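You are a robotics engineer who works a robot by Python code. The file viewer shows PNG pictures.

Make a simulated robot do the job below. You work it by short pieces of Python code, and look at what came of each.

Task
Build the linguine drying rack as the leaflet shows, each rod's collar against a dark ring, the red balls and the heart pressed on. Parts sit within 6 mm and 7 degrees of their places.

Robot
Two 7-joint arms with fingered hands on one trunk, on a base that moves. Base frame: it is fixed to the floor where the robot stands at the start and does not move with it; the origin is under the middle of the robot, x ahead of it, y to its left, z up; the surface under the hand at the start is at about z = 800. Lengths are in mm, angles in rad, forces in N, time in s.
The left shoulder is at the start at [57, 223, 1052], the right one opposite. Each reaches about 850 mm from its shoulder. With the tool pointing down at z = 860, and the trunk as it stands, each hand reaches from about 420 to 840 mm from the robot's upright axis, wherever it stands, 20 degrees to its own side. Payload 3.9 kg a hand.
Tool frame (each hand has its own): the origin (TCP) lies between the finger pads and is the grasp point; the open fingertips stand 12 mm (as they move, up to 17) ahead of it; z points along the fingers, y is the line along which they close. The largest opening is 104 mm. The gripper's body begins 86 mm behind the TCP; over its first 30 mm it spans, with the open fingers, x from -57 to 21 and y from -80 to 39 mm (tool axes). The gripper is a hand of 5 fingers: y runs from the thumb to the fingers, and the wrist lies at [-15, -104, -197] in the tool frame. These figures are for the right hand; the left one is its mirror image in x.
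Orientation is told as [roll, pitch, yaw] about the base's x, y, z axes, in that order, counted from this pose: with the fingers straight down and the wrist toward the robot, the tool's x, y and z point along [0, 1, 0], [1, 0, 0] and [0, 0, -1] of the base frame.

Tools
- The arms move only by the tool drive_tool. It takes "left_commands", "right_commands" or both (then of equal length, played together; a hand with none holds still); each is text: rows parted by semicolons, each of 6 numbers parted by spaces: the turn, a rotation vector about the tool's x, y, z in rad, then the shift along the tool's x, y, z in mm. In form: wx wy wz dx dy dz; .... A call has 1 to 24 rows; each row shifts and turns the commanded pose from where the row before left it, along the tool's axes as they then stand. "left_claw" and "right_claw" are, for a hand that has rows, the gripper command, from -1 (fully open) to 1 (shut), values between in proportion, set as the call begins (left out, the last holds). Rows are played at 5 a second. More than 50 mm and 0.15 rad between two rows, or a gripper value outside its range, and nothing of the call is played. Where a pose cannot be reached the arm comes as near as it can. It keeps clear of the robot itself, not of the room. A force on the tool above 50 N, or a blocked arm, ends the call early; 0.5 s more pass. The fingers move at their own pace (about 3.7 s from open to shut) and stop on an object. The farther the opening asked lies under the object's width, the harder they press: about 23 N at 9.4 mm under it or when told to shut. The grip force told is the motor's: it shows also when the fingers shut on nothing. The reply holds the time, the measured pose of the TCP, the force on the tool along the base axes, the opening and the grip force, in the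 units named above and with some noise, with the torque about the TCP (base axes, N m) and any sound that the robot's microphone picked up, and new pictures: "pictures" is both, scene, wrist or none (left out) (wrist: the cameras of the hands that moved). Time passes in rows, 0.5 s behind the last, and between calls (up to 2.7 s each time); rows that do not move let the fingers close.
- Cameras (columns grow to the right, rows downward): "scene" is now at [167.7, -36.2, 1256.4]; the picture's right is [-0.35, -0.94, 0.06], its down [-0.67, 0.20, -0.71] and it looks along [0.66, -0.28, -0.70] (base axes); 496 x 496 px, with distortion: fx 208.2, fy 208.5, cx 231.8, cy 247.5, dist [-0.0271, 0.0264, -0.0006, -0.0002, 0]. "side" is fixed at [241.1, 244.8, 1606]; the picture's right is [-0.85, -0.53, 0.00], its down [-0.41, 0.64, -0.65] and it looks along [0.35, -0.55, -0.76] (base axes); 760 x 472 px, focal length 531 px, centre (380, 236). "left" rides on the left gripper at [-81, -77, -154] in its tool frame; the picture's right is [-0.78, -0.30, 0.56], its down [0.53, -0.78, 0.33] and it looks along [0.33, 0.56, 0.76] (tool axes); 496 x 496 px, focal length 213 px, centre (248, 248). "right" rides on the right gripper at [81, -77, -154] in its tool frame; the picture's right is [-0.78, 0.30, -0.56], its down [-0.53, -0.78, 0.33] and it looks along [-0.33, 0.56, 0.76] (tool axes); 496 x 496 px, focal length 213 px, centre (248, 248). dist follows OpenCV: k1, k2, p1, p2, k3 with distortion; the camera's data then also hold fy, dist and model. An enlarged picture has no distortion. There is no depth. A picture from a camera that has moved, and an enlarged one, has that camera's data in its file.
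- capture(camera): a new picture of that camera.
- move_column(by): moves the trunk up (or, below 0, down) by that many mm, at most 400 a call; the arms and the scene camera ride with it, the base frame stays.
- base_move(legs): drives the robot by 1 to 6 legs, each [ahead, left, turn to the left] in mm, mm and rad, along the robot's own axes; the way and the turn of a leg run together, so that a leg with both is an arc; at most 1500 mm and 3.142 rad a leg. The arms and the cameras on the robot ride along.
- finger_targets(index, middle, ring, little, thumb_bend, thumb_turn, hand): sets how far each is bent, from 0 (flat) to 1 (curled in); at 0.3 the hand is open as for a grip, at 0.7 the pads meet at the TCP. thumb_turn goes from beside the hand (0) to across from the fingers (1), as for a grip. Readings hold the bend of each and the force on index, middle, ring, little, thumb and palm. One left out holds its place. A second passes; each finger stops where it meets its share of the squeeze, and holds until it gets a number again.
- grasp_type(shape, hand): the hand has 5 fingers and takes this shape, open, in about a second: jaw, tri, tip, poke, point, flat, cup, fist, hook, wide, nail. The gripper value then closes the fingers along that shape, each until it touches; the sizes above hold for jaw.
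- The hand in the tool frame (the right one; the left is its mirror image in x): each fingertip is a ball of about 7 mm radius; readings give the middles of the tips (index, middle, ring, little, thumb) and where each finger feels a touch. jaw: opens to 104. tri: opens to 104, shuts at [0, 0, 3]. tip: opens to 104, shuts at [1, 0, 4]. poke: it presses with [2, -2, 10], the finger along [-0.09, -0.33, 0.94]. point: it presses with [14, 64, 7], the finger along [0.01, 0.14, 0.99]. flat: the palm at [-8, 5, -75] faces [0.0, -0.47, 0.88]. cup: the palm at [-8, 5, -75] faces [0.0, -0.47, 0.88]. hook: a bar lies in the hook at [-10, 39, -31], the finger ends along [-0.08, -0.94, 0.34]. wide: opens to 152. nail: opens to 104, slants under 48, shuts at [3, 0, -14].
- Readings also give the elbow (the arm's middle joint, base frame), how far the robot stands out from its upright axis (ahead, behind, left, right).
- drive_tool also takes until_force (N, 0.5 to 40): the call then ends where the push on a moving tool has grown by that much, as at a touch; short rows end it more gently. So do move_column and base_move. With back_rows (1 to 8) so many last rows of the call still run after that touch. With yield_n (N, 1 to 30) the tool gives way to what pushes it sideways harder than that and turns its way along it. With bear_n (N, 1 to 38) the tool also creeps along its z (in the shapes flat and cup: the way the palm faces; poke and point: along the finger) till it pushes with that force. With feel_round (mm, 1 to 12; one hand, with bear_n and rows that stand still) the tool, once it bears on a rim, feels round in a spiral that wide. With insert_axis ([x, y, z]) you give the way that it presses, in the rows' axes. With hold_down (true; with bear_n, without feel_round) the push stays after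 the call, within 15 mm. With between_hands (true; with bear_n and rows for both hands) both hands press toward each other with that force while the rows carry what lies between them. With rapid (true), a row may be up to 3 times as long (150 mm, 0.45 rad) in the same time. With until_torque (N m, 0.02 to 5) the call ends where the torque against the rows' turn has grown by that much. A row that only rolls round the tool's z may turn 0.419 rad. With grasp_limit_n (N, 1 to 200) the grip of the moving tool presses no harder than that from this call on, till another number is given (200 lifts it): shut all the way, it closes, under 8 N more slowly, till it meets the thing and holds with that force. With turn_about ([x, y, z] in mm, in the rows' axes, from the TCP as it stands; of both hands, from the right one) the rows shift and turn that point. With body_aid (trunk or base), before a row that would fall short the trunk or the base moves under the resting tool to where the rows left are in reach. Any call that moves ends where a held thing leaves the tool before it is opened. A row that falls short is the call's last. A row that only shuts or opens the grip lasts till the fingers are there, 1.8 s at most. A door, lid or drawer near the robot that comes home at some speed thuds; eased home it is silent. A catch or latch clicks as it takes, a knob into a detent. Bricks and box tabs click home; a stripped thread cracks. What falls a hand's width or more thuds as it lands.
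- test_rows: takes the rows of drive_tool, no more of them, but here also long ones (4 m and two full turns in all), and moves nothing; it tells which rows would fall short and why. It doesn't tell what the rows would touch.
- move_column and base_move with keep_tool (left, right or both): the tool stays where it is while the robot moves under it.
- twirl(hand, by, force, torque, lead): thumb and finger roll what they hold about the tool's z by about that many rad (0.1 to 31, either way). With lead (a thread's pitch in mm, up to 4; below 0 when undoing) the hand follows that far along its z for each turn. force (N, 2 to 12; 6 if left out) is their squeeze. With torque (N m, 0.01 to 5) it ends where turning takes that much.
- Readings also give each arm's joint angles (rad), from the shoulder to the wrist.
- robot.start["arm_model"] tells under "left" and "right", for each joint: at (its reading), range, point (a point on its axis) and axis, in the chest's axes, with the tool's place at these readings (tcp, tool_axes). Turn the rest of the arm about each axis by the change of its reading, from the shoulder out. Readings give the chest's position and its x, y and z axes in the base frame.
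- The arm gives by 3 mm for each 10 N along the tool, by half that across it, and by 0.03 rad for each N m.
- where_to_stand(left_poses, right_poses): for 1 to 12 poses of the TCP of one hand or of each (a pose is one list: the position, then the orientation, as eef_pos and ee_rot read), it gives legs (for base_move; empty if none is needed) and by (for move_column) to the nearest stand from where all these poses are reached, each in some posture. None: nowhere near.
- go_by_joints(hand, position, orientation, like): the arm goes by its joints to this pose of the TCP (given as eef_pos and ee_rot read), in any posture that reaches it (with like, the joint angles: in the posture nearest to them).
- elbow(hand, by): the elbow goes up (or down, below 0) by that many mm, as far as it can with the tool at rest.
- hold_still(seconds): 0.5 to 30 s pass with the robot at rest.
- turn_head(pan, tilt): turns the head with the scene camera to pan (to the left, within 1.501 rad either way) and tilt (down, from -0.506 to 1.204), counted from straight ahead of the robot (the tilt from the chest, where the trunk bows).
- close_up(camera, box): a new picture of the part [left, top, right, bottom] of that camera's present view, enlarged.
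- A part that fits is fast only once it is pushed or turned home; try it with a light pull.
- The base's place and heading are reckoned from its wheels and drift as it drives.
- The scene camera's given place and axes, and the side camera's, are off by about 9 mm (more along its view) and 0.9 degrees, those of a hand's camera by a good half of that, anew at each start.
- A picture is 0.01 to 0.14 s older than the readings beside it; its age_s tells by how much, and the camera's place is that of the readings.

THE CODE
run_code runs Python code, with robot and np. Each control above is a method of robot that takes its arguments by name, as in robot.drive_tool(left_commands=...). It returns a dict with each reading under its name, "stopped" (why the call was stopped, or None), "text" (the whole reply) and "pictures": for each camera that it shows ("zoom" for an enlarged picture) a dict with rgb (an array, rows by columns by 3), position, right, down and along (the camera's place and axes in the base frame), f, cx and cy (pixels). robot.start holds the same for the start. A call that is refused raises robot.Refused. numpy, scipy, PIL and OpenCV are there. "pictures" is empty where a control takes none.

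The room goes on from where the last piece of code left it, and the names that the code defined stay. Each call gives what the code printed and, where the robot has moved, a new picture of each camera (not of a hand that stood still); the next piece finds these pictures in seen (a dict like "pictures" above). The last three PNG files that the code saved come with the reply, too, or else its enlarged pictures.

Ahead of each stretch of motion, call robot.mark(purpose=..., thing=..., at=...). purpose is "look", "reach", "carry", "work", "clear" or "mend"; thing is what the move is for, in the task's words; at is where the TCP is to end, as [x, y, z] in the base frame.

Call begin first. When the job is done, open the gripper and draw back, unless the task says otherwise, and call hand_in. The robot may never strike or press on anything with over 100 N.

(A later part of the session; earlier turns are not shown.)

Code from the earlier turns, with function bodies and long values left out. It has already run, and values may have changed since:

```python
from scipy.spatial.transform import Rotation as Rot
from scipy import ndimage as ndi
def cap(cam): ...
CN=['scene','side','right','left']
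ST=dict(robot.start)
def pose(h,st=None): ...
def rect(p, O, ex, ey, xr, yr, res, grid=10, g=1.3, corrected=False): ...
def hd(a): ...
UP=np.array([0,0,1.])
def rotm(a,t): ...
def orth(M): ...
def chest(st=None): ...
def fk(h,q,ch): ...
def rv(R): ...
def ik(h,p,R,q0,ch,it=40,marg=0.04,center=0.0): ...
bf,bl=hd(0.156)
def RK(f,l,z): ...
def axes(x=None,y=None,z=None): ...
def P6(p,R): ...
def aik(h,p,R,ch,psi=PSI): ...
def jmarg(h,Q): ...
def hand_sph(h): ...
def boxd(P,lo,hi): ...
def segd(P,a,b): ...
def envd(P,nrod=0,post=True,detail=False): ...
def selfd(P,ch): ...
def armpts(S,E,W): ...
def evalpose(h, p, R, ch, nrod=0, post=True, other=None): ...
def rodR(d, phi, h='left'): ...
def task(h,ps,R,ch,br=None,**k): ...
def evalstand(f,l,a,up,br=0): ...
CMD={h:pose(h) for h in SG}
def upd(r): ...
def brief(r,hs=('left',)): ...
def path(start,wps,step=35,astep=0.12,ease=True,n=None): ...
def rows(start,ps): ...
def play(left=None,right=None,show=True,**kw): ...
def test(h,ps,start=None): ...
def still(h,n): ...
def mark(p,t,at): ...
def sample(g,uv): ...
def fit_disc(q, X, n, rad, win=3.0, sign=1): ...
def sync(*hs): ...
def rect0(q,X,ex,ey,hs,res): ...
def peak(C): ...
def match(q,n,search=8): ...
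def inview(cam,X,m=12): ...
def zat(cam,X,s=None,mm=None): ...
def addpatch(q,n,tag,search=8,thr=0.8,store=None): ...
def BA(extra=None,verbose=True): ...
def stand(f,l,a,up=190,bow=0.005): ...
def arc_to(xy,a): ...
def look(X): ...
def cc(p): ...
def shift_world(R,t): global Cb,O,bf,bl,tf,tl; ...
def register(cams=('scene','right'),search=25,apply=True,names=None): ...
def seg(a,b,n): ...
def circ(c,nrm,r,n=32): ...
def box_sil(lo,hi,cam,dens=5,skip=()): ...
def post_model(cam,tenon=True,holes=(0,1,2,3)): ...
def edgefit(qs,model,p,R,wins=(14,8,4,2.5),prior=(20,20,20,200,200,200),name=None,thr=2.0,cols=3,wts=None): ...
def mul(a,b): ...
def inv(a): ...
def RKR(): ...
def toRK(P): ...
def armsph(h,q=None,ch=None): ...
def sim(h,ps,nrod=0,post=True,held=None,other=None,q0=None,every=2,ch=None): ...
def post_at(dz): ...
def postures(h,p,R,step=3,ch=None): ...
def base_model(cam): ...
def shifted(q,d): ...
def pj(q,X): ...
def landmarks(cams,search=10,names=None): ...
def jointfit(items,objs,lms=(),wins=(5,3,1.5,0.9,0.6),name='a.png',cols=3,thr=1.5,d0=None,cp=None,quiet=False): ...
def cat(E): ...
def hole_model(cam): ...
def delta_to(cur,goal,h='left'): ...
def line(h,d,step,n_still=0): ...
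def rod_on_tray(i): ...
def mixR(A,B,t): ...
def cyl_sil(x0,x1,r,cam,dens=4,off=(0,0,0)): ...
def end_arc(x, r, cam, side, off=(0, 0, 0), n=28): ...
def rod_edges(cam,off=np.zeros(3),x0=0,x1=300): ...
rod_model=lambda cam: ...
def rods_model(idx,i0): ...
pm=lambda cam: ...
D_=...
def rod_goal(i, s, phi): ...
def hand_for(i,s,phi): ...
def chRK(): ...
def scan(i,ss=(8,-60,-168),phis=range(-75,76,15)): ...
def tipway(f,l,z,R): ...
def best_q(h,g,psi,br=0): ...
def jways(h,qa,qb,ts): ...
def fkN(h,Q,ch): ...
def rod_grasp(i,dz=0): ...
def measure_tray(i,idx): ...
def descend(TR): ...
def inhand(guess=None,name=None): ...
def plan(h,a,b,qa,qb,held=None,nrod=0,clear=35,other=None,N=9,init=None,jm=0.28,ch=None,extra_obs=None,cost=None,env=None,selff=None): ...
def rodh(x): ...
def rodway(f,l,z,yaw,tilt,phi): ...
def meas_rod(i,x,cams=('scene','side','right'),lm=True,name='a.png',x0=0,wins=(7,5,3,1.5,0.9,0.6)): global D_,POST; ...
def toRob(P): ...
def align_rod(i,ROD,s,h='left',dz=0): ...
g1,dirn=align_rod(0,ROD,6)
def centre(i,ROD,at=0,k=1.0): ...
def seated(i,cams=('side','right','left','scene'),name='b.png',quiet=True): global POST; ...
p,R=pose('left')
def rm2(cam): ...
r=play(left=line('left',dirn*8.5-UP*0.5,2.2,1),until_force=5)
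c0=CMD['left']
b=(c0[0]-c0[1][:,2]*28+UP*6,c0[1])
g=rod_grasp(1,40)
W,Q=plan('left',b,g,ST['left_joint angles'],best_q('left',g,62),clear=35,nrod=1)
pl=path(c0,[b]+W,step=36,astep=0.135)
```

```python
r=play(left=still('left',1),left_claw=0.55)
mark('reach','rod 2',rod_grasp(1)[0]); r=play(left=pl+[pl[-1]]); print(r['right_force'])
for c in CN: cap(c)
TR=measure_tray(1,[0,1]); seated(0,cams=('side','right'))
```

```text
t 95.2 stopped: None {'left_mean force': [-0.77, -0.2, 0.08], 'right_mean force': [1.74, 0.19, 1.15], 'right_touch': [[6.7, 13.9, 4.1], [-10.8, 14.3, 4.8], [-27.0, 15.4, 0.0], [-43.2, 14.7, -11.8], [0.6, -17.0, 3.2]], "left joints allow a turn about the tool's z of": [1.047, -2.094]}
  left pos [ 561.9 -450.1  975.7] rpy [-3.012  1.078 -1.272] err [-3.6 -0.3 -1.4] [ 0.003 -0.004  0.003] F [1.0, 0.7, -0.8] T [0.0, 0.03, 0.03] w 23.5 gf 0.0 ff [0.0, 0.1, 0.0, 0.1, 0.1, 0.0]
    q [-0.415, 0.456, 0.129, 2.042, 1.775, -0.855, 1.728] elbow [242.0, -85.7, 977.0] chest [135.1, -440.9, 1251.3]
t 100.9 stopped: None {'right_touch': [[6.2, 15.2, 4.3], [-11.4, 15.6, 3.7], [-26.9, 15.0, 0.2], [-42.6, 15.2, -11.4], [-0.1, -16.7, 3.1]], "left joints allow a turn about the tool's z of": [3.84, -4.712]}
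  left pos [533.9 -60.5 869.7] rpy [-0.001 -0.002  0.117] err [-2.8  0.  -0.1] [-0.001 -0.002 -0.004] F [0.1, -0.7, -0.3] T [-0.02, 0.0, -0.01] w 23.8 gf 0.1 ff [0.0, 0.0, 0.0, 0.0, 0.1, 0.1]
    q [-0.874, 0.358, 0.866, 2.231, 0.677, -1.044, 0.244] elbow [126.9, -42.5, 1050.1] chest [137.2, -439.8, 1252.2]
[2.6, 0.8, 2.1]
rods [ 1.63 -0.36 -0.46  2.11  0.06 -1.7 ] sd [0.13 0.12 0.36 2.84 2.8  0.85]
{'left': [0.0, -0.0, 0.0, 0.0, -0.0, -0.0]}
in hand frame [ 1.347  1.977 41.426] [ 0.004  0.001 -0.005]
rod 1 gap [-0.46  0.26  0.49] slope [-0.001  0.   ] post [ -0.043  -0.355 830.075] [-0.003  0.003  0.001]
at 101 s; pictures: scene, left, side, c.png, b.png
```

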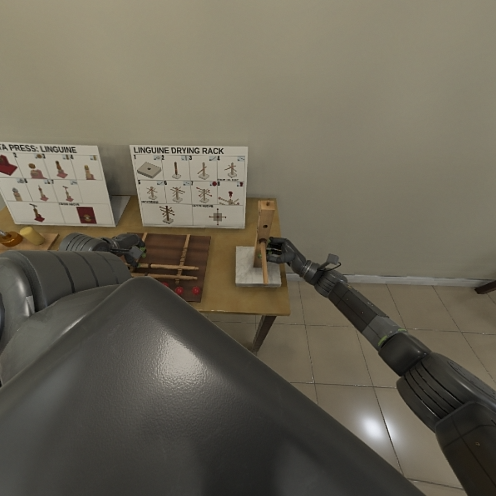

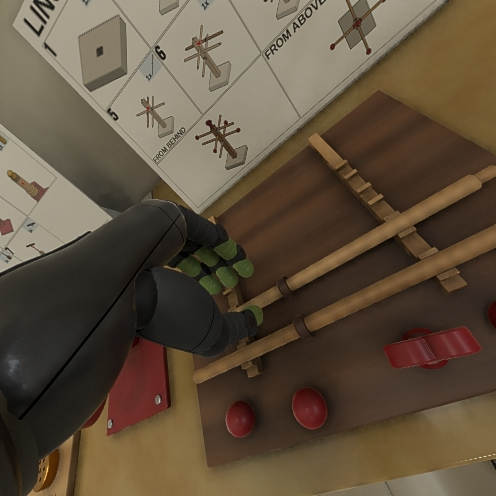

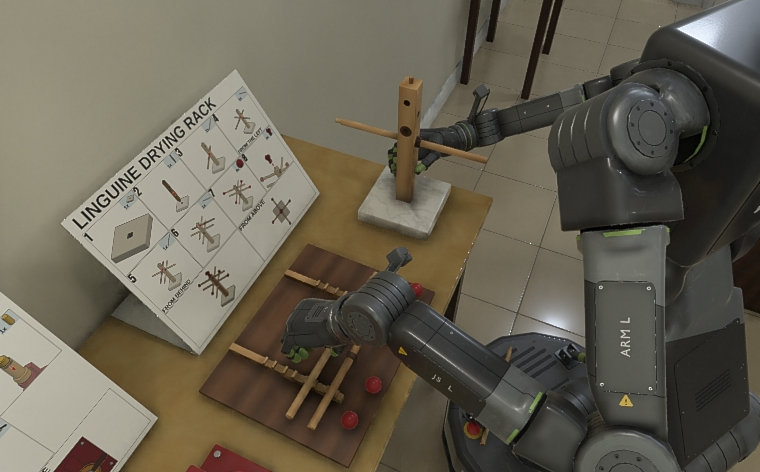

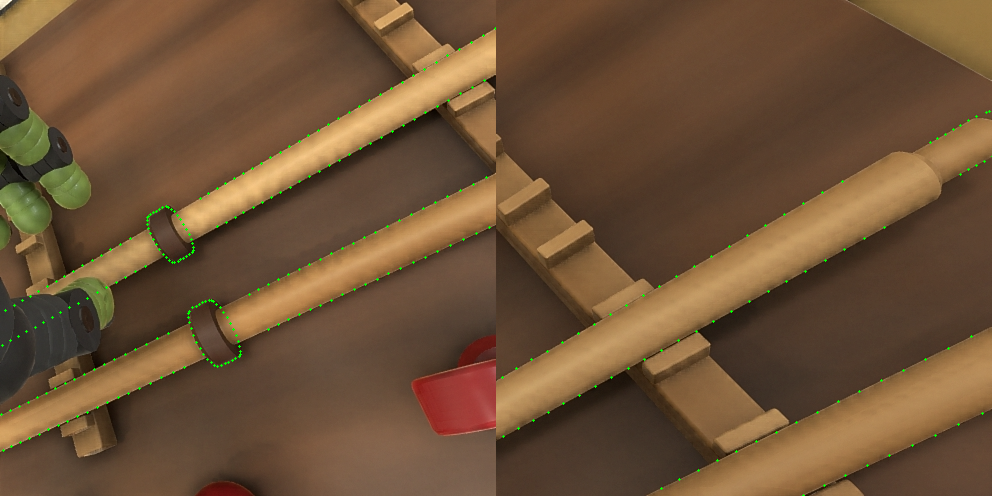

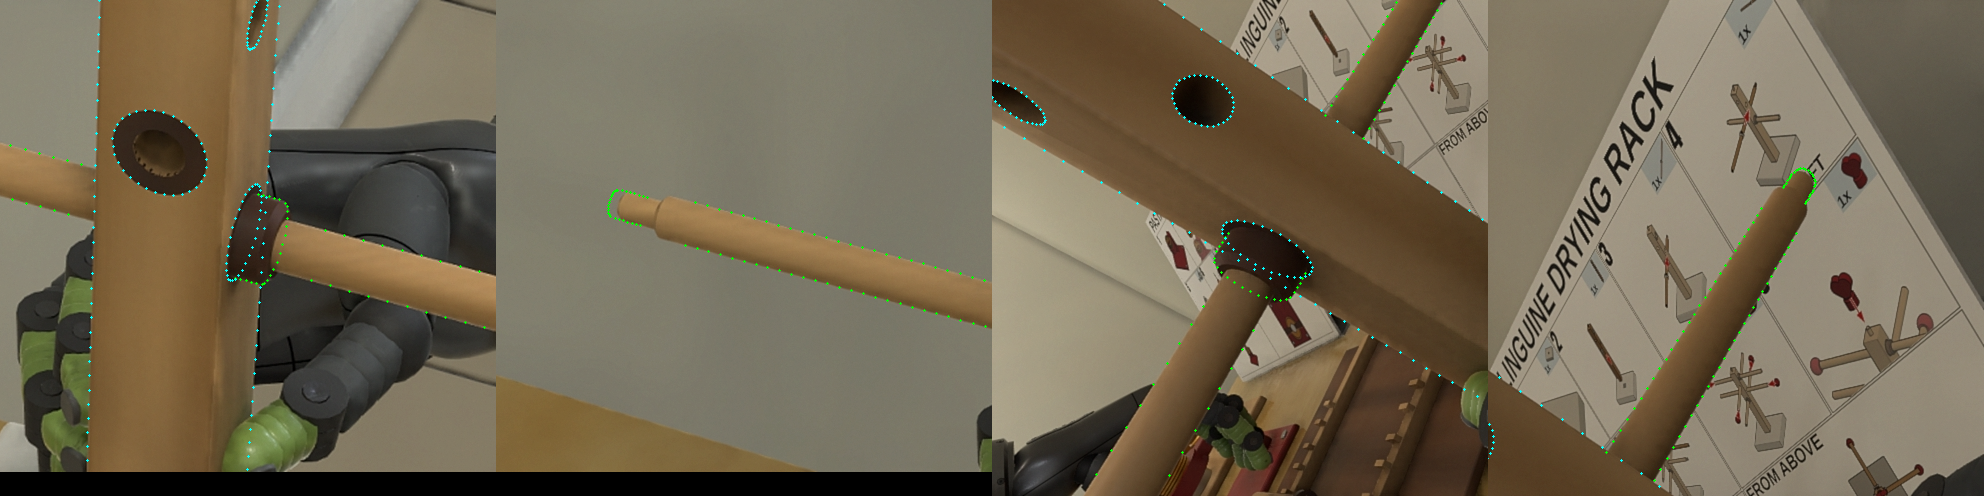

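```python
RPICK=(np.array([-194,-0.5,2.2]),np.eye(3)); RHELD=(np.array([-193.2,16.5,0.5]),rotm([0,0,1],-0.085))
RIN=RPICK; r=descend(TR)
r=play(left=still('left',2),left_claw=1.0,grasp_limit_n=8.5); x=inhand(RPICK,'a.png')
RIN=RHELD; RODH=rodh(RIN); PHI=np.radians(-45)
sync('left'); s0=CMD['left']; up=(s0[0]+UP*35,s0[1]); g=hand_for(1,14,PHI)
mid=((up[0]+g[0])/2+UP*15+bf*20,mixR(s0[1],g[1],0.6))
pl=path(s0,[up,mid,g],step=28,astep=0.11); ins=path(g,[hand_for(1,-170,PHI)],step=45,ease=False)
ql=sim('left',pl+ins,held=RODH,every=2,nrod=1); print(len(pl)); test('left',pl+ins)
```

```text
t 102.9 stopped: None {'right_touch': [[5.4, 15.4, 4.3], [-10.4, 15.2, 3.7], [-28.3, 15.3, 0.3], [-42.2, 14.1, -11.4], [-0.3, -17.3, 3.0]], "left joints allow a turn about the tool's z of": [3.84, -4.712]}
  left pos [537.4 -56.7 829.4] rpy [-0.001 -0.002  0.119] err [-1.7  2.2 -1.2] [-0.001 -0.002 -0.002] F [-0.3, 0.4, 0.4] T [0.01, 0.0, -0.03] w 23.8 gf 0.0 ff [0.1, 0.0, 0.0, 0.1, 0.0, 0.0]
    q [-0.831, 0.335, 0.784, 2.121, 0.627, -0.951, 0.201] elbow [126.7, -60.1, 1033.1] chest [137.2, -439.9, 1252.2]
t 104.5 stopped: None {'left_mean force': [-0.02, 0.07, 0.64], 'left_touch': [[-7.1, 5.4, 4.4], [11.3, 3.7, 3.0], [27.6, 3.6, 2.2], None, [-0.1, -6.6, 2.9]], 'right_mean force': [2.91, 0.23, 1.0], 'right_touch': [[6.3, 15.3, 3.7], [-10.8, 15.3, 3.7], [-28.3, 15.3, 0.7], [-42.6, 14.7, -12.2], [-0.2, -17.8, 2.6]], "left joints allow a turn about the tool's z of": [3.84, -4.712]}
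  left pos [537.5 -56.8 829.9] rpy [-0.001 -0.002  0.117] err [-1.6  2.1 -0.7] [-0.001 -0.002 -0.004] F [0.2, -0.8, 0.8] T [-0.02, 0.0, -0.03] w 6.1 gf 8.6 ff [4.8, 1.6, 2.1, 0.0, 8.6, 0.0]
    q [-0.831, 0.335, 0.785, 2.122, 0.628, -0.949, 0.201] elbow [126.7, -60.1, 1033.1] chest [137.1, -439.9, 1252.2]
rod at grip [-2.05 -1.22  2.47] tip [-196.02   -0.32   -0.84] touch [[-7.1, 5.4, 4.4], [11.3, 3.7, 3.0], [27.6, 3.6, 2.2], None, [-0.1, -6.6, 2.9]] 
   tips [[-6.6, 9.9, 3.9], [10.6, 9.6, 2.9], [28.4, 9.5, 1.6], [42.7, 6.3, -12.2], [0.2, -12.9, 3.1]]
0 [-13. 396. 843.] [-0.83  0.33  0.81  2.16  0.64 -0.99  0.2 ] m0.32  [(-5, 'tray', 10), (29, 'table', 10), (54, 'valve', 38)]
2 [ -8. 385. 892.] [-0.79  0.43  0.9   2.25  0.72 -1.25  0.27] m0.27  [(44, 'tray', 7), (66, 'valve', 38), (79, 'table', 7)]
4 [  8. 348. 925.] [-0.63  0.67  0.83  2.22  0.83 -1.59  0.44] m0.30  [(74, 'tray', 7), (97, 'heart', 10), (99, 'self', 0)]
6 [ 13. 309. 953.] [-0.46  0.9   0.68  2.12  1.02 -1.8   0.62] m0.21  [(95, 'post', 24), (99, 'self', 0), (100, 'tray', 7)]
8 [  7. 268. 984.] [-0.29  1.1   0.48  2.06  1.26 -1.86  0.81] m0.15  [(53, 'post', 24), (61, 'rod1', 24), (84, 'other', 24)]
10 [   1.  231. 1006.] [-0.07  1.31  0.16  2.    1.5  -1.78  0.96] m0.23  [(17, 'post', 24), (33, 'rod1', 24), (82, 'other', 24)]
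12 [   0.  187. 1010.] [ 0.42  1.32 -0.35  1.98  1.54 -1.75  1.07] m0.26  [(-19, 'post', 24), (15, 'rod1', 24), (79, 'other', 24)]
14 [   0.  114. 1010.] [ 0.68  1.05 -0.53  1.93  1.42 -1.9   1.21] m0.11  [(-16, 'post', 30), (16, 'rod1', 30), (69, 'other', 24)]
16 [   1.   40. 1010.] [ 0.87  0.86 -0.71  1.82  1.36 -1.92  1.3 ] m0.08  [(-19, 'post', 35), (15, 'rod1', 35), (52, 'other', 24)]
12
every row is in reach
at 105 s; pictures: scene, left, side, a.png
```

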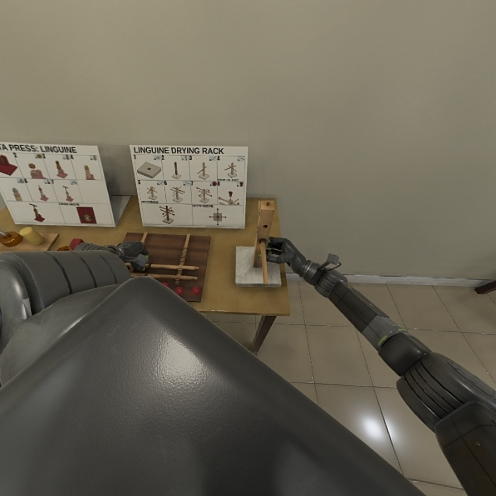

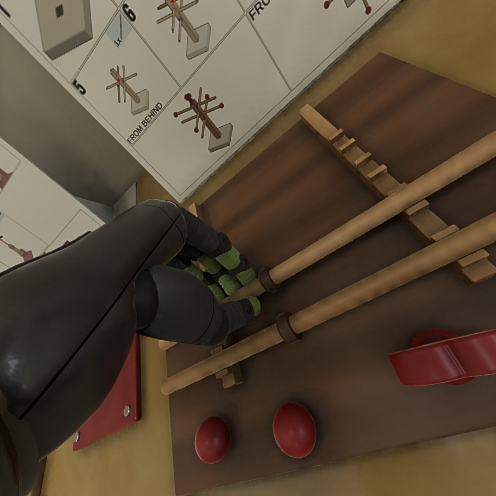

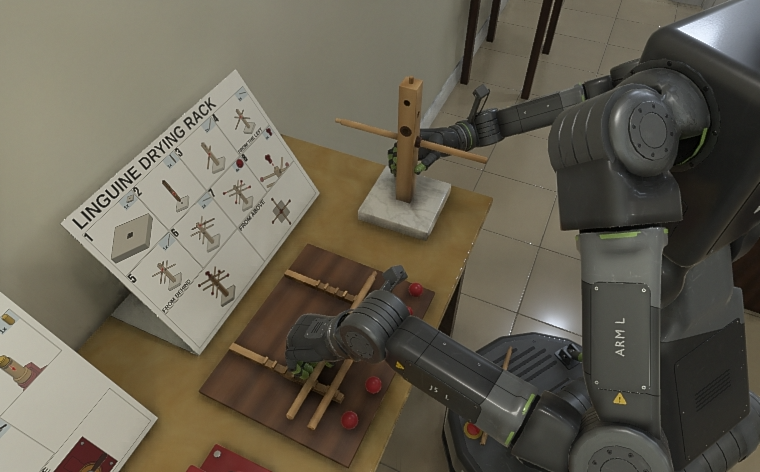

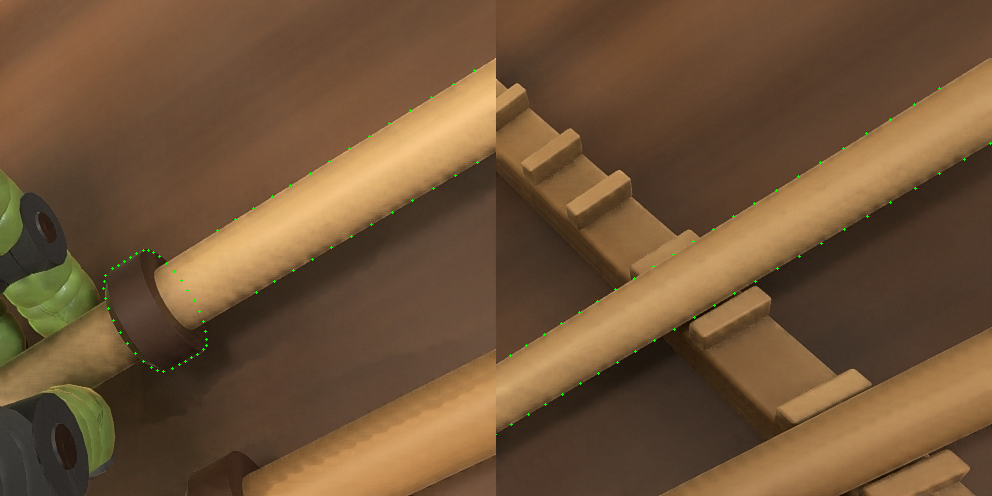

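```python
mark('carry','rod 2',hand_for(1,-168,PHI)[0])
r=play(left=[(s0[0]+UP*z,s0[1]) for z in (8,20,35)]); x=inhand(RHELD,'b.png')
if not r['stopped']:
    RIN=x; g=hand_for(1,14,PHI); mid=((up[0]+g[0])/2+UP*15+bf*20,mixR(s0[1],g[1],0.6))
    pl=path(up,[mid,g],step=28,astep=0.11)
    r=play(left=pl+[pl[-1]]); x=inhand(x,'b.png')
    ROD=meas_rod(1,x,cams=('scene','side','right','left'))
```

```text
t 105.5 stopped: None {'left_touch': [[-7.3, 4.9, 4.4], [11.1, 4.4, 3.1], [27.3, 3.3, 1.8], None, [0.0, -7.4, 2.8]], 'right_touch': [[6.0, 15.3, 4.2], [-12.0, 14.3, 3.5], [-28.4, 14.9, 0.1], [-42.7, 15.2, -12.1], [0.0, -17.7, 2.5]], "left joints allow a turn about the tool's z of": [3.84, -4.712]}
  left pos [536.9 -58.6 863.9] rpy [-0.001 -0.002  0.119] err [-0.6 -1.8 -1. ] [0.    0.    0.002] F [0.1, 0.3, 0.3] T [0.01, -0.04, 0.01] w 5.8 gf 8.8 ff [5.7, 1.3, 1.5, 0.0, 8.4, 0.0]
    q [-0.864, 0.361, 0.853, 2.208, 0.672, -1.033, 0.237] elbow [129.8, -47.5, 1044.0] chest [137.2, -439.8, 1252.2]
rod at grip [-1.09 -0.78  8.94] tip [-192.95   21.02   -9.74] touch [[-7.3, 4.9, 4.4], [11.1, 4.4, 3.1], [27.3, 3.3, 1.8], None, [0.0, -7.4, 2.8]] 
   tips [[-6.8, 10.3, 4.1], [10.6, 9.6, 2.9], [28.2, 7.8, 0.1], [42.7, 6.3, -12.2], [-0.1, -13.0, 2.5]]
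t 108.7 stopped: None {'left_touch': [[-5.7, 4.9, 2.9], [11.0, 4.1, 3.3], [26.6, 2.2, 2.8], None, [0.0, -6.7, 3.2]], 'right_touch': [[5.8, 14.8, 4.3], [-10.9, 14.9, 4.1], [-28.1, 14.9, -0.2], [-42.7, 13.4, -12.1], [0.1, -17.4, 2.8]], "left joints allow a turn about the tool's z of": [1.92, -2.094]}
  left pos [ 584.5 -223.2 1013.9] rpy [-0.023  0.795  0.005] err [ 0.  -0.7 -1.4] [-0.001  0.002  0.007] F [-0.4, -0.6, 0.3] T [0.01, 0.02, 0.01] w 6.0 gf 8.4 ff [6.6, 0.9, 1.2, 0.1, 8.6, 0.0]
    q [-0.408, 1.775, 0.201, 1.958, 1.792, -1.381, 0.88] elbow [452.6, 9.1, 1308.1] chest [137.9, -440.2, 1251.9]
rod at grip [-1.98 -1.78  5.95] tip [-193.56   21.16  -14.21] touch [[-5.7, 4.9, 2.9], [11.0, 4.1, 3.3], [26.6, 2.2, 2.8], None, [0.0, -6.7, 3.2]] 
   tips [[-6.0, 9.9, 3.3], [10.6, 9.6, 2.9], [28.2, 7.8, 0.1], [42.7, 6.3, -12.2], [-0.7, -12.4, 3.0]]
rod [-0.85 -1.2   4.17 -0.   39.84 -0.7 ] sd [0.27 0.3  0.22 0.1  0.74 1.19]
post [-0.06 -0.21 -0.09 -0.64  0.97  1.99] sd [0.27 0.26 0.26 0.74 0.85 1.67]
{'left': [-1.6, -0.7, -0.2, 4.4, -1.6, 2.6], 'right': [-6.6, -0.9, -1.0, -1.5, 1.7, 4.1], 'scene': [-2.1, -0.8, -0.4, -1.4, 1.8, 2.5], 'side': [-0.3, 0.1, -0.1, 0.1, 0.3, 0.2]}
tip before face 11.42, side 0.62, below 0.15; slope [ 0.013 -0.027]
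at 109 s; pictures: scene, left, side, b.png, a.png
```

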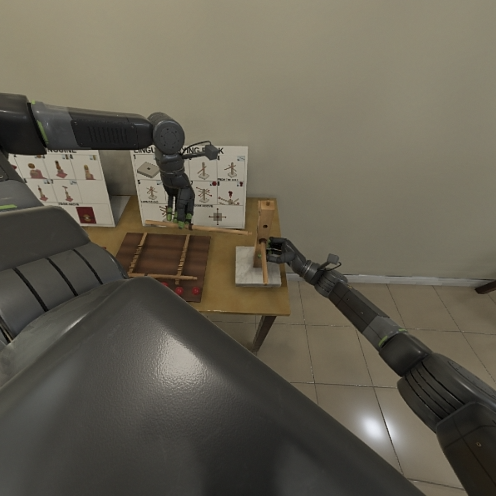

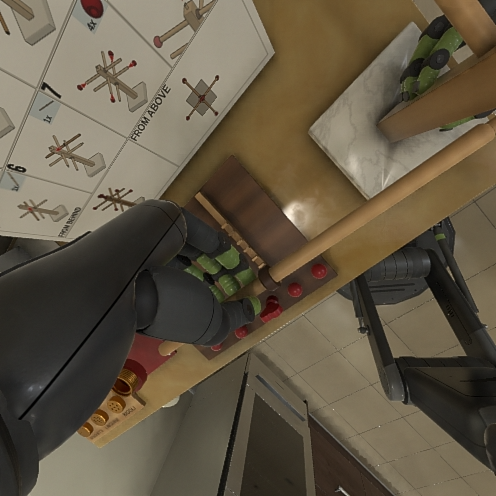

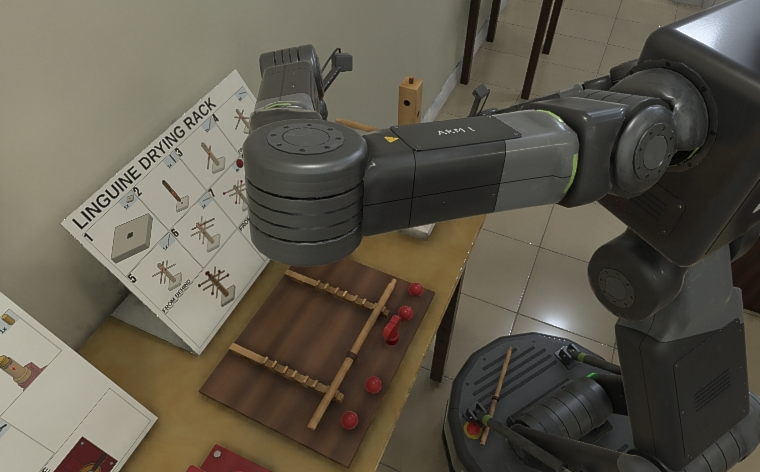

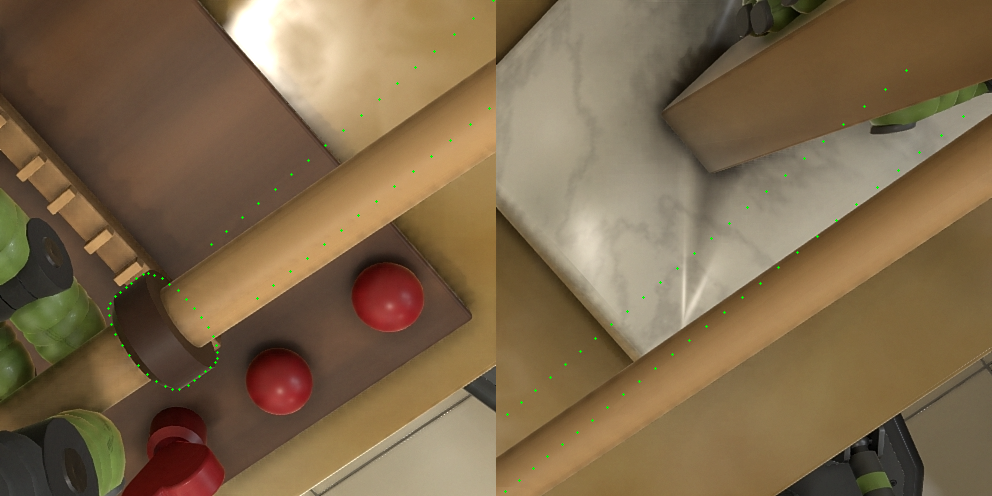

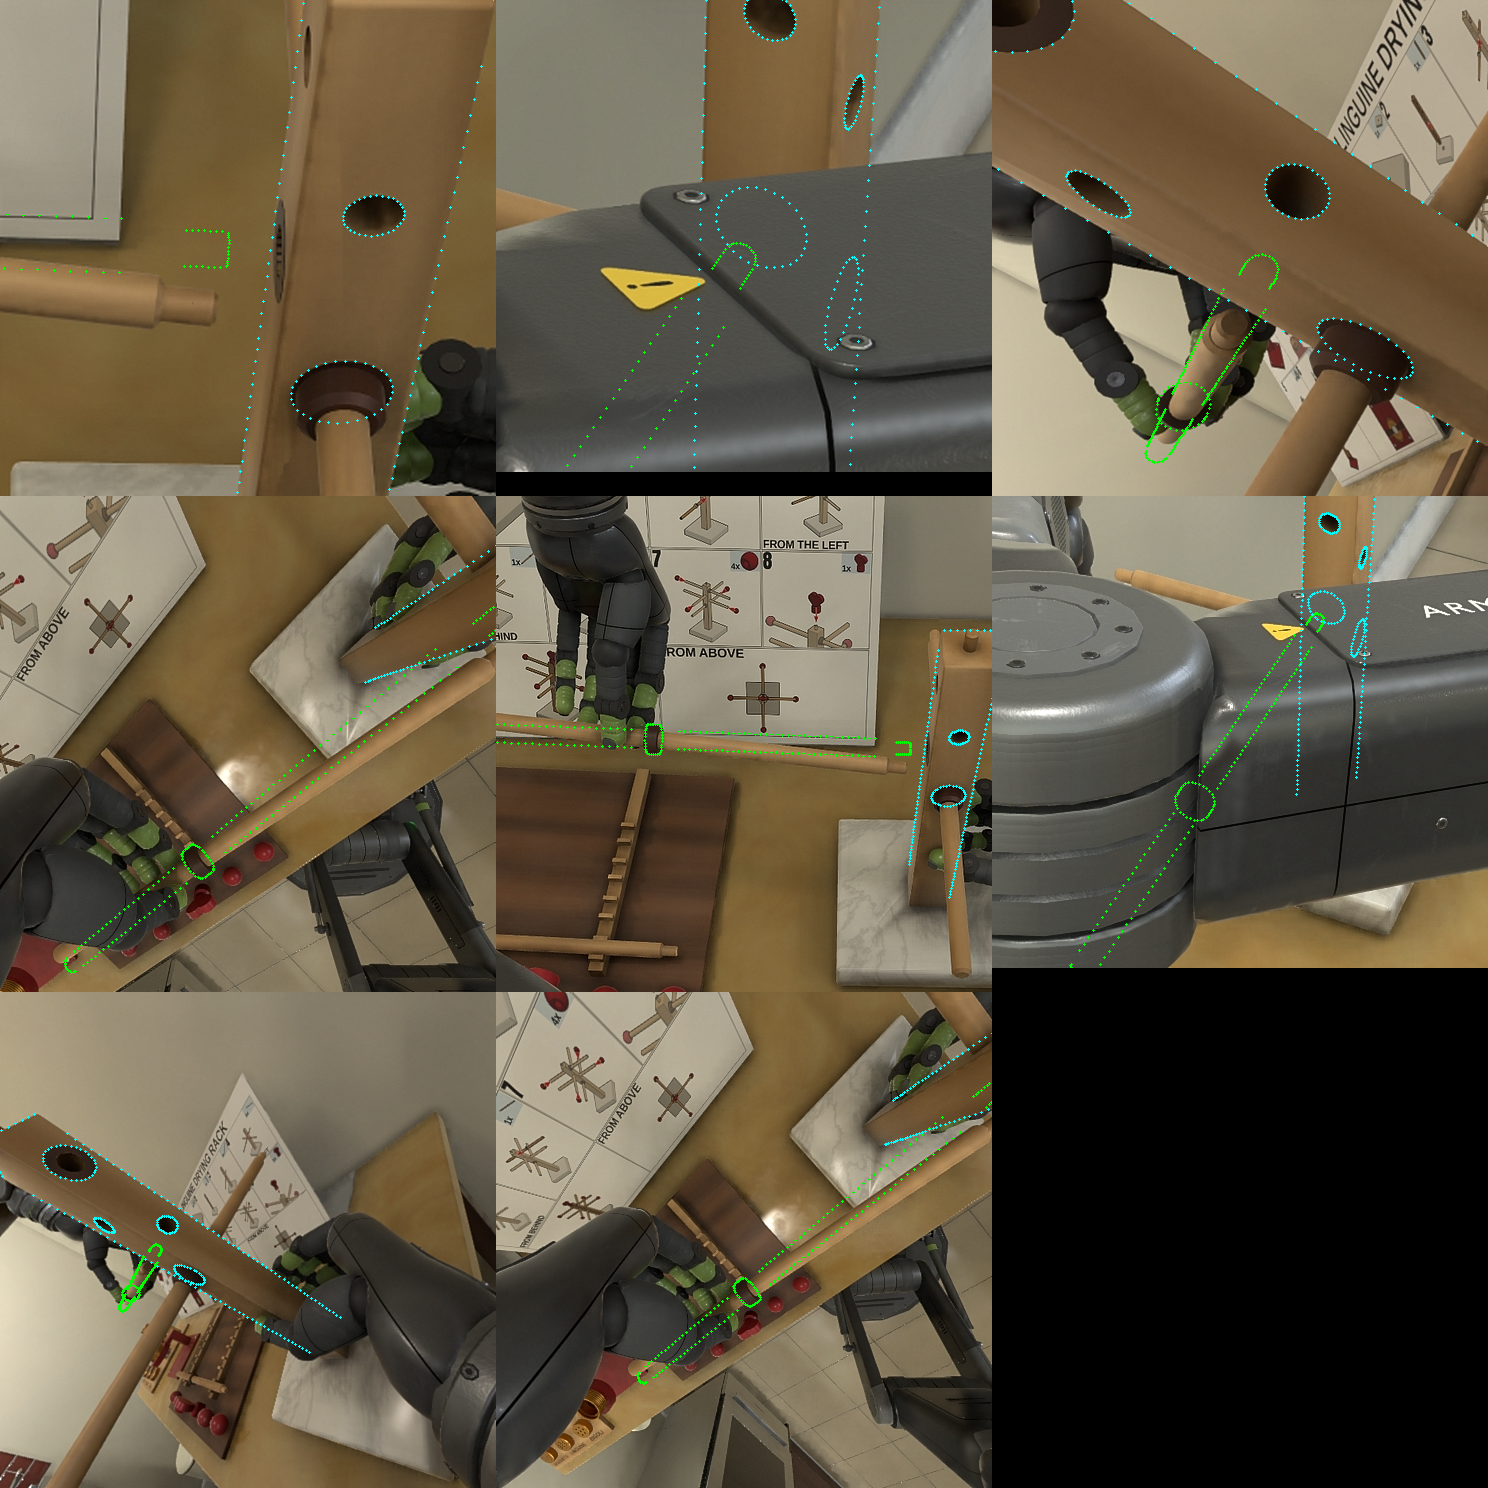

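```python
def rod_search(w,qs,pivot=194,rng=32,step=1.0,xr=(18,160),useD=True):
    g0=w[0]+w[1][:,0]*pivot; a=np.arange(-rng,rng+.1,step); A,B=np.meshgrid(a,a,indexing='ij')
    Tp=w[0]+A[...,None]*w[1][:,1]+B[...,None]*w[1][:,2]; D=g0-Tp; D/=np.linalg.norm(D,axis=-1,keepdims=True)
    xs=np.linspace(*xr,24); P=g0+D[:,:,None]*(xs-pivot)[:,None]; S=0
    for q0 in qs:
        q=shifted(cc(q0),D_.get(q0['cam'],np.zeros(6))*(useD and q0['cam']!='left')); ppm=q['f']/((g0-q['position'])@q['along']); g=np.log(ndi.gaussian_filter(np.asarray(q0['rgb']).astype(float),(max(1,ppm*0.6),)*2+(0,))+10)
        n=np.cross(P-q['position'],D[:,:,None]); n/=np.linalg.norm(n,axis=-1,keepdims=True)
        e=[np.sqrt(sum((sample(g[...,c],pj(q,P+s*n*7.3))-sample(g[...,c],pj(q,P+s*n*4.7)))**2 for c in range(3))) for s in (1,-1)]
        S=S+np.sqrt(np.minimum(e[0],0.4)*np.minimum(e[1],0.4)).mean(-1)
    i,j=np.unravel_index(S.argmax(),S.shape); d=D[i,j]; R=Rot.from_rotvec(np.cross(w[1][:,0],d)).as_matrix()@w[1]; print('search',a[i],a[j],S.max().round(2))
    return g0-d*pivot,R
def find_held(cams=('left','scene'),guess=None):
    for c in CN: cap(c)
    w=mul(pose('left'),guess or (np.array([-194.5,14,1.]),axes(x=np.array([194,-15,1.])/194.6,z=[0,0,1]))); qs=[zat(c,w[0]+w[1][:,0]*85,mm=250) for c in cams]
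    return mul(inv(pose('left')),rod_search(w,qs))
x=find_held(); print(x[0])
ROD=meas_rod(1,x,cams=('scene','right','left')); print(mul(inv(pose('left')),ROD)[0])
```

```text
search -9.0 -2.0 0.63
[-194.97     5.02    -0.997]
rod [ -1.31   5.85   3.29  -0.    20.8  -32.93] sd [0.31 0.38 0.29 0.1  0.67 1.15]
post [ 0.09  0.07  0.28  0.11  0.11 -0.32] sd [0.35 0.27 0.3  0.79 0.98 1.95]
{'left': [-2.0, -0.8, 0.4, 4.7, -1.3, 3.0], 'right': [-7.0, -1.2, -0.9, -1.7, 2.2, 4.6], 'scene': [-2.1, -1.3, -0.3, -1.9, 1.7, 2.4]}
tip before face 12.35, side -14.81, below 2.62; slope [ 0.103 -0.038]
[-196.14    10.913    2.275]
at 109 s; pictures: a.png
```

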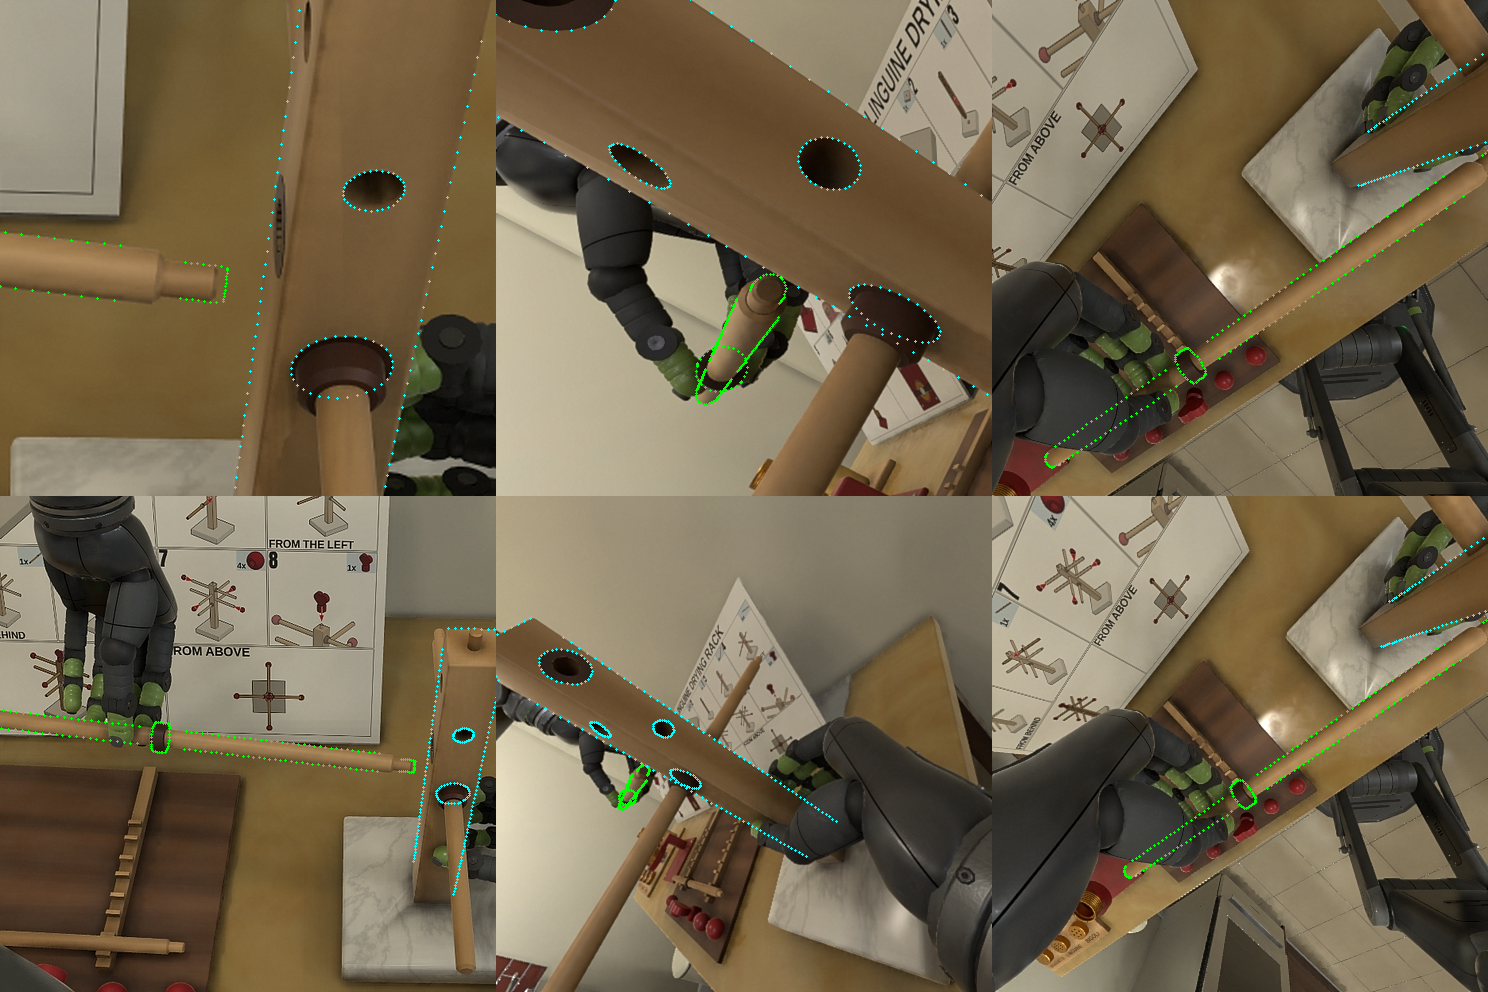

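```python
def rod_edges(cam,off=np.zeros(3),x0=0,x1=300):
    E=cyl_sil(2,11,4,cam,1.2,off)+cyl_sil(16,164,6,cam,4,off)+cyl_sil(169,174,10,cam,1,off)+cyl_sil(180,298,6,cam,5,off)+[end_arc(1.2,3.6,cam,-1,off),end_arc(168.4,9.8,cam,-1,off),end_arc(175.2,9.6,cam,1,off),end_arc(299.7,5.6,cam,1,off)]
    P,T=cat(E); k=(P[:,0]>=x0)&(P[:,0]<=x1); return P[k],T[k]
x=mul(inv(pose('left')),ROD); ROD=meas_rod(1,x,cams=('scene','right','left'),wins=(4,3,2,1.5,.9,.6),name=None); x=mul(inv(pose('left')),ROD); print(x[0],x[0]+194*x[1][:,0])
g1,dirn=align_rod(1,ROD,5)
r=play(left=path(CMD['left'],[g1],step=4,astep=0.04,ease=False)+[g1],until_force=5)
ROD=meas_rod(1,x,cams=('scene','right','left'),wins=(4,3,2,1.5,.9,.6)); x=mul(inv(pose('left')),ROD); print(x[0],x[0]+194*x[1][:,0])
```

```text
rod [ 1.16 -0.34  0.38 -0.   -0.66  1.15] sd [0.29 0.37 0.27 0.1  0.66 1.13]
post [-0.57 -0.46  0.01  0.19 -0.71  1.81] sd [0.32 0.27 0.3  0.78 0.97 1.93]
{'left': [-2.0, -0.3, 0.2, 5.5, -1.4, 3.6], 'right': [-7.0, -0.8, -1.8, -1.5, 3.0, 3.6], 'scene': [-1.3, -0.2, -1.2, -1.0, 1.1, 2.3]}
tip before face 14.08, side -14.45, below 2.61; slope [ 0.105 -0.037]
[-195.003   10.502    2.648] [-1.388 -1.635  1.238]
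t 109.8 stopped: None {'left_touch': [[-6.2, 5.1, 3.7], [11.5, 3.9, 2.8], [26.6, 2.1, 2.1], None, [0.1, -6.7, 3.8]], 'right_touch': [[5.3, 14.6, 4.0], [-10.4, 15.7, 3.1], [-28.3, 15.4, 0.1], [-43.5, 14.3, -12.5], [0.1, -17.2, 2.8]], "left joints allow a turn about the tool's z of": [2.094, -2.269]}
  left pos [ 579.  -232.5 1010.9] rpy [-0.071  0.79   0.071] err [-0.7 -1.5  0.2] [0.001 0.002 0.002] F [0.4, 0.6, -0.2] T [-0.02, -0.03, -0.01] w 6.0 gf 9.0 ff [6.5, 1.1, 1.1, 0.1, 8.6, 0.0]
    q [-0.335, 1.695, 0.164, 1.991, 1.758, -1.398, 0.991] elbow [442.4, 18.8, 1287.2] chest [137.8, -440.1, 1251.9]
rod [-0.85  1.03  0.39 -0.   -1.59 -3.52] sd [0.3  0.37 0.27 0.1  0.71 1.2 ]
post [ 0.47  0.38 -0.16 -0.08  0.06 -1.33] sd [0.32 0.26 0.3  0.77 0.99 1.89]
{'left': [0.2, 0.9, 0.1, 3.8, 0.2, 3.7], 'right': [-6.9, -0.9, -1.0, -1.3, 2.0, 4.2], 'scene': [-1.9, -0.8, -0.3, -1.6, 1.6, 2.2]}
tip before face 3.16, side -1.97, below -0.20; slope [ 0.    -0.004]
[-195.788   11.586    3.04 ] [-2.215 -1.233  1.938]
at 110 s; pictures: scene, left, side, a.png
```

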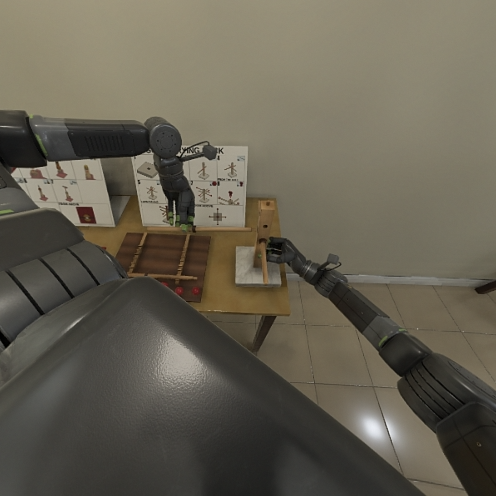

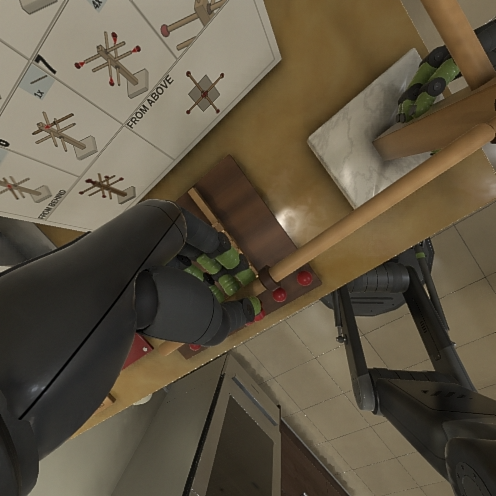

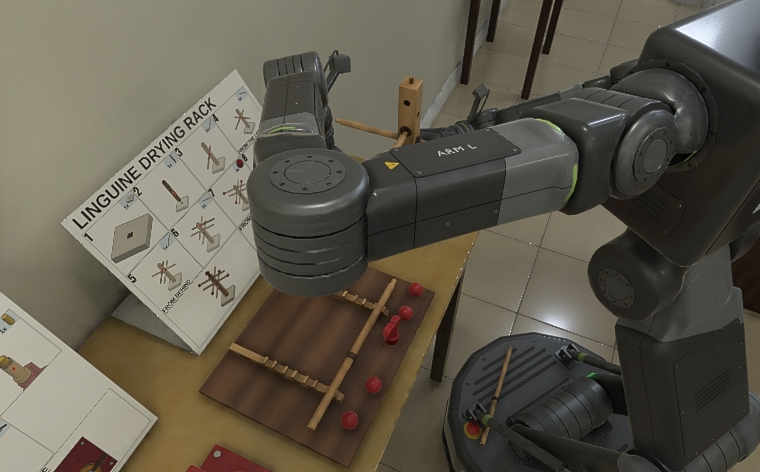

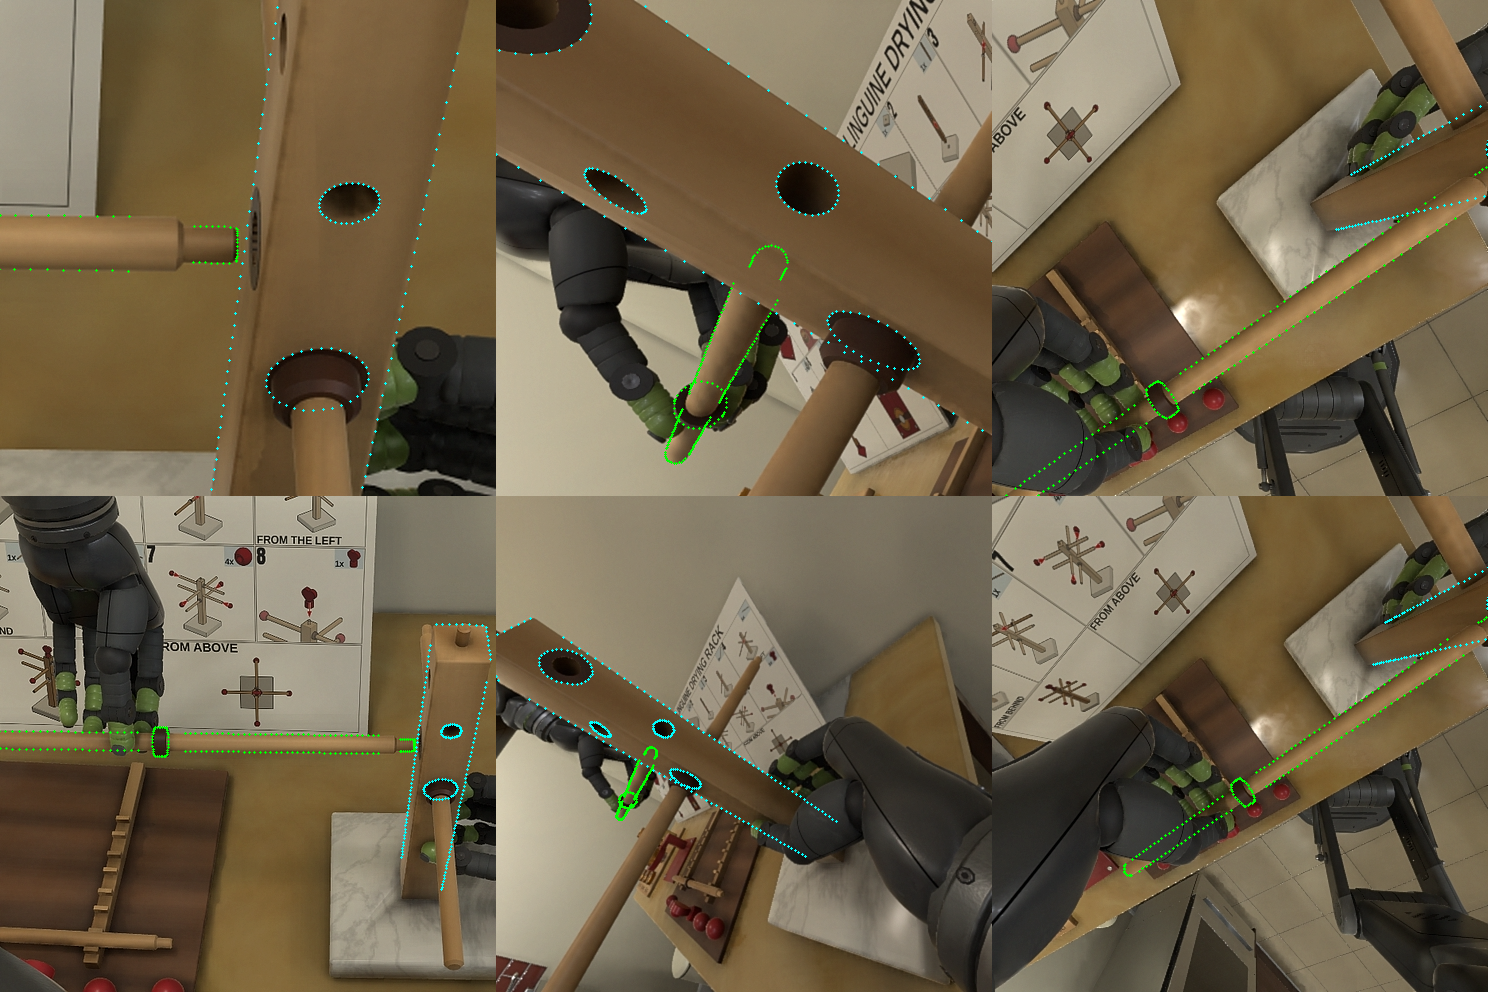

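```python
def slide_in(i,ROD,h='left',nrod=None):
    s=mul(inv(rod_goal(i,0,0)),ROD)[0][0]; dirn=-rod_goal(i,0,0)[1][:,0]
    c0=CMD[h]; g1=(c0[0]+centre(i,ROD,6,0.9),c0[1]); end=(g1[0]+dirn*(s+168+3),g1[1])
    mark('work','rod %d'%(i+1),end[0])
    if not test(h,path(c0,[end],step=15,ease=False)): return None
    ps=[g1]+path(g1,[(g1[0]+dirn*(s+18),g1[1])],step=3,ease=False); ps+=path(ps[-1],[(g1[0]+dirn*(s+75),g1[1])],step=5,ease=False)
    r=play(**{h:ps},until_force=4)
    if r['stopped']: return r
    ps=path(CMD[h],[(end[0]-dirn*8,end[1])],step=5,ease=False); ps+=path(ps[-1],[end],step=2,ease=False)
    return play(**{h:ps},until_force=5)
r=slide_in(1,ROD)
if r: seated(1)
```

```text
every row is in reach
t 113.1 stopped: stopped in row 13 (left hand): the held thing left the tool; the commanded pose is now the measured one {'right_touch': [[6.1, 15.0, 3.9], [-10.2, 15.4, 4.8], [-28.7, 14.4, -0.4], [-42.8, 13.8, -11.8], [0.0, -16.6, 2.4]], "left joints allow a turn about the tool's z of": [1.571, -1.92], 'heard': 'thud, thud', 'stopped in row 13 (left hand)': 'the held thing left the tool; the commanded pose is now the measured one'}
  left pos [ 587.8 -268.7 1008.6] rpy [-0.069  0.792  0.071] err [-6.4 39.1 -2.1] [0.003 0.004 0.001] F [0.8, -0.1, 0.1] T [0.01, -0.02, 0.01] w 0.1 gf 8.7 ff [0.0, 0.0, 0.1, 0.1, 0.0, 0.1]
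    q [-0.578, 1.906, 0.291, 1.972, 1.88, -1.208, 1.026] elbow [475.1, -15.9, 1337.1] chest [138.0, -440.6, 1251.9]
rod 2 gap [ 0.54 -0.11 -1.08] slope [0.007 0.007] post [ -0.643  -0.568 830.086] [-0.003  0.004  0.004]
at 114 s; pictures: scene, left, side, b.png
```

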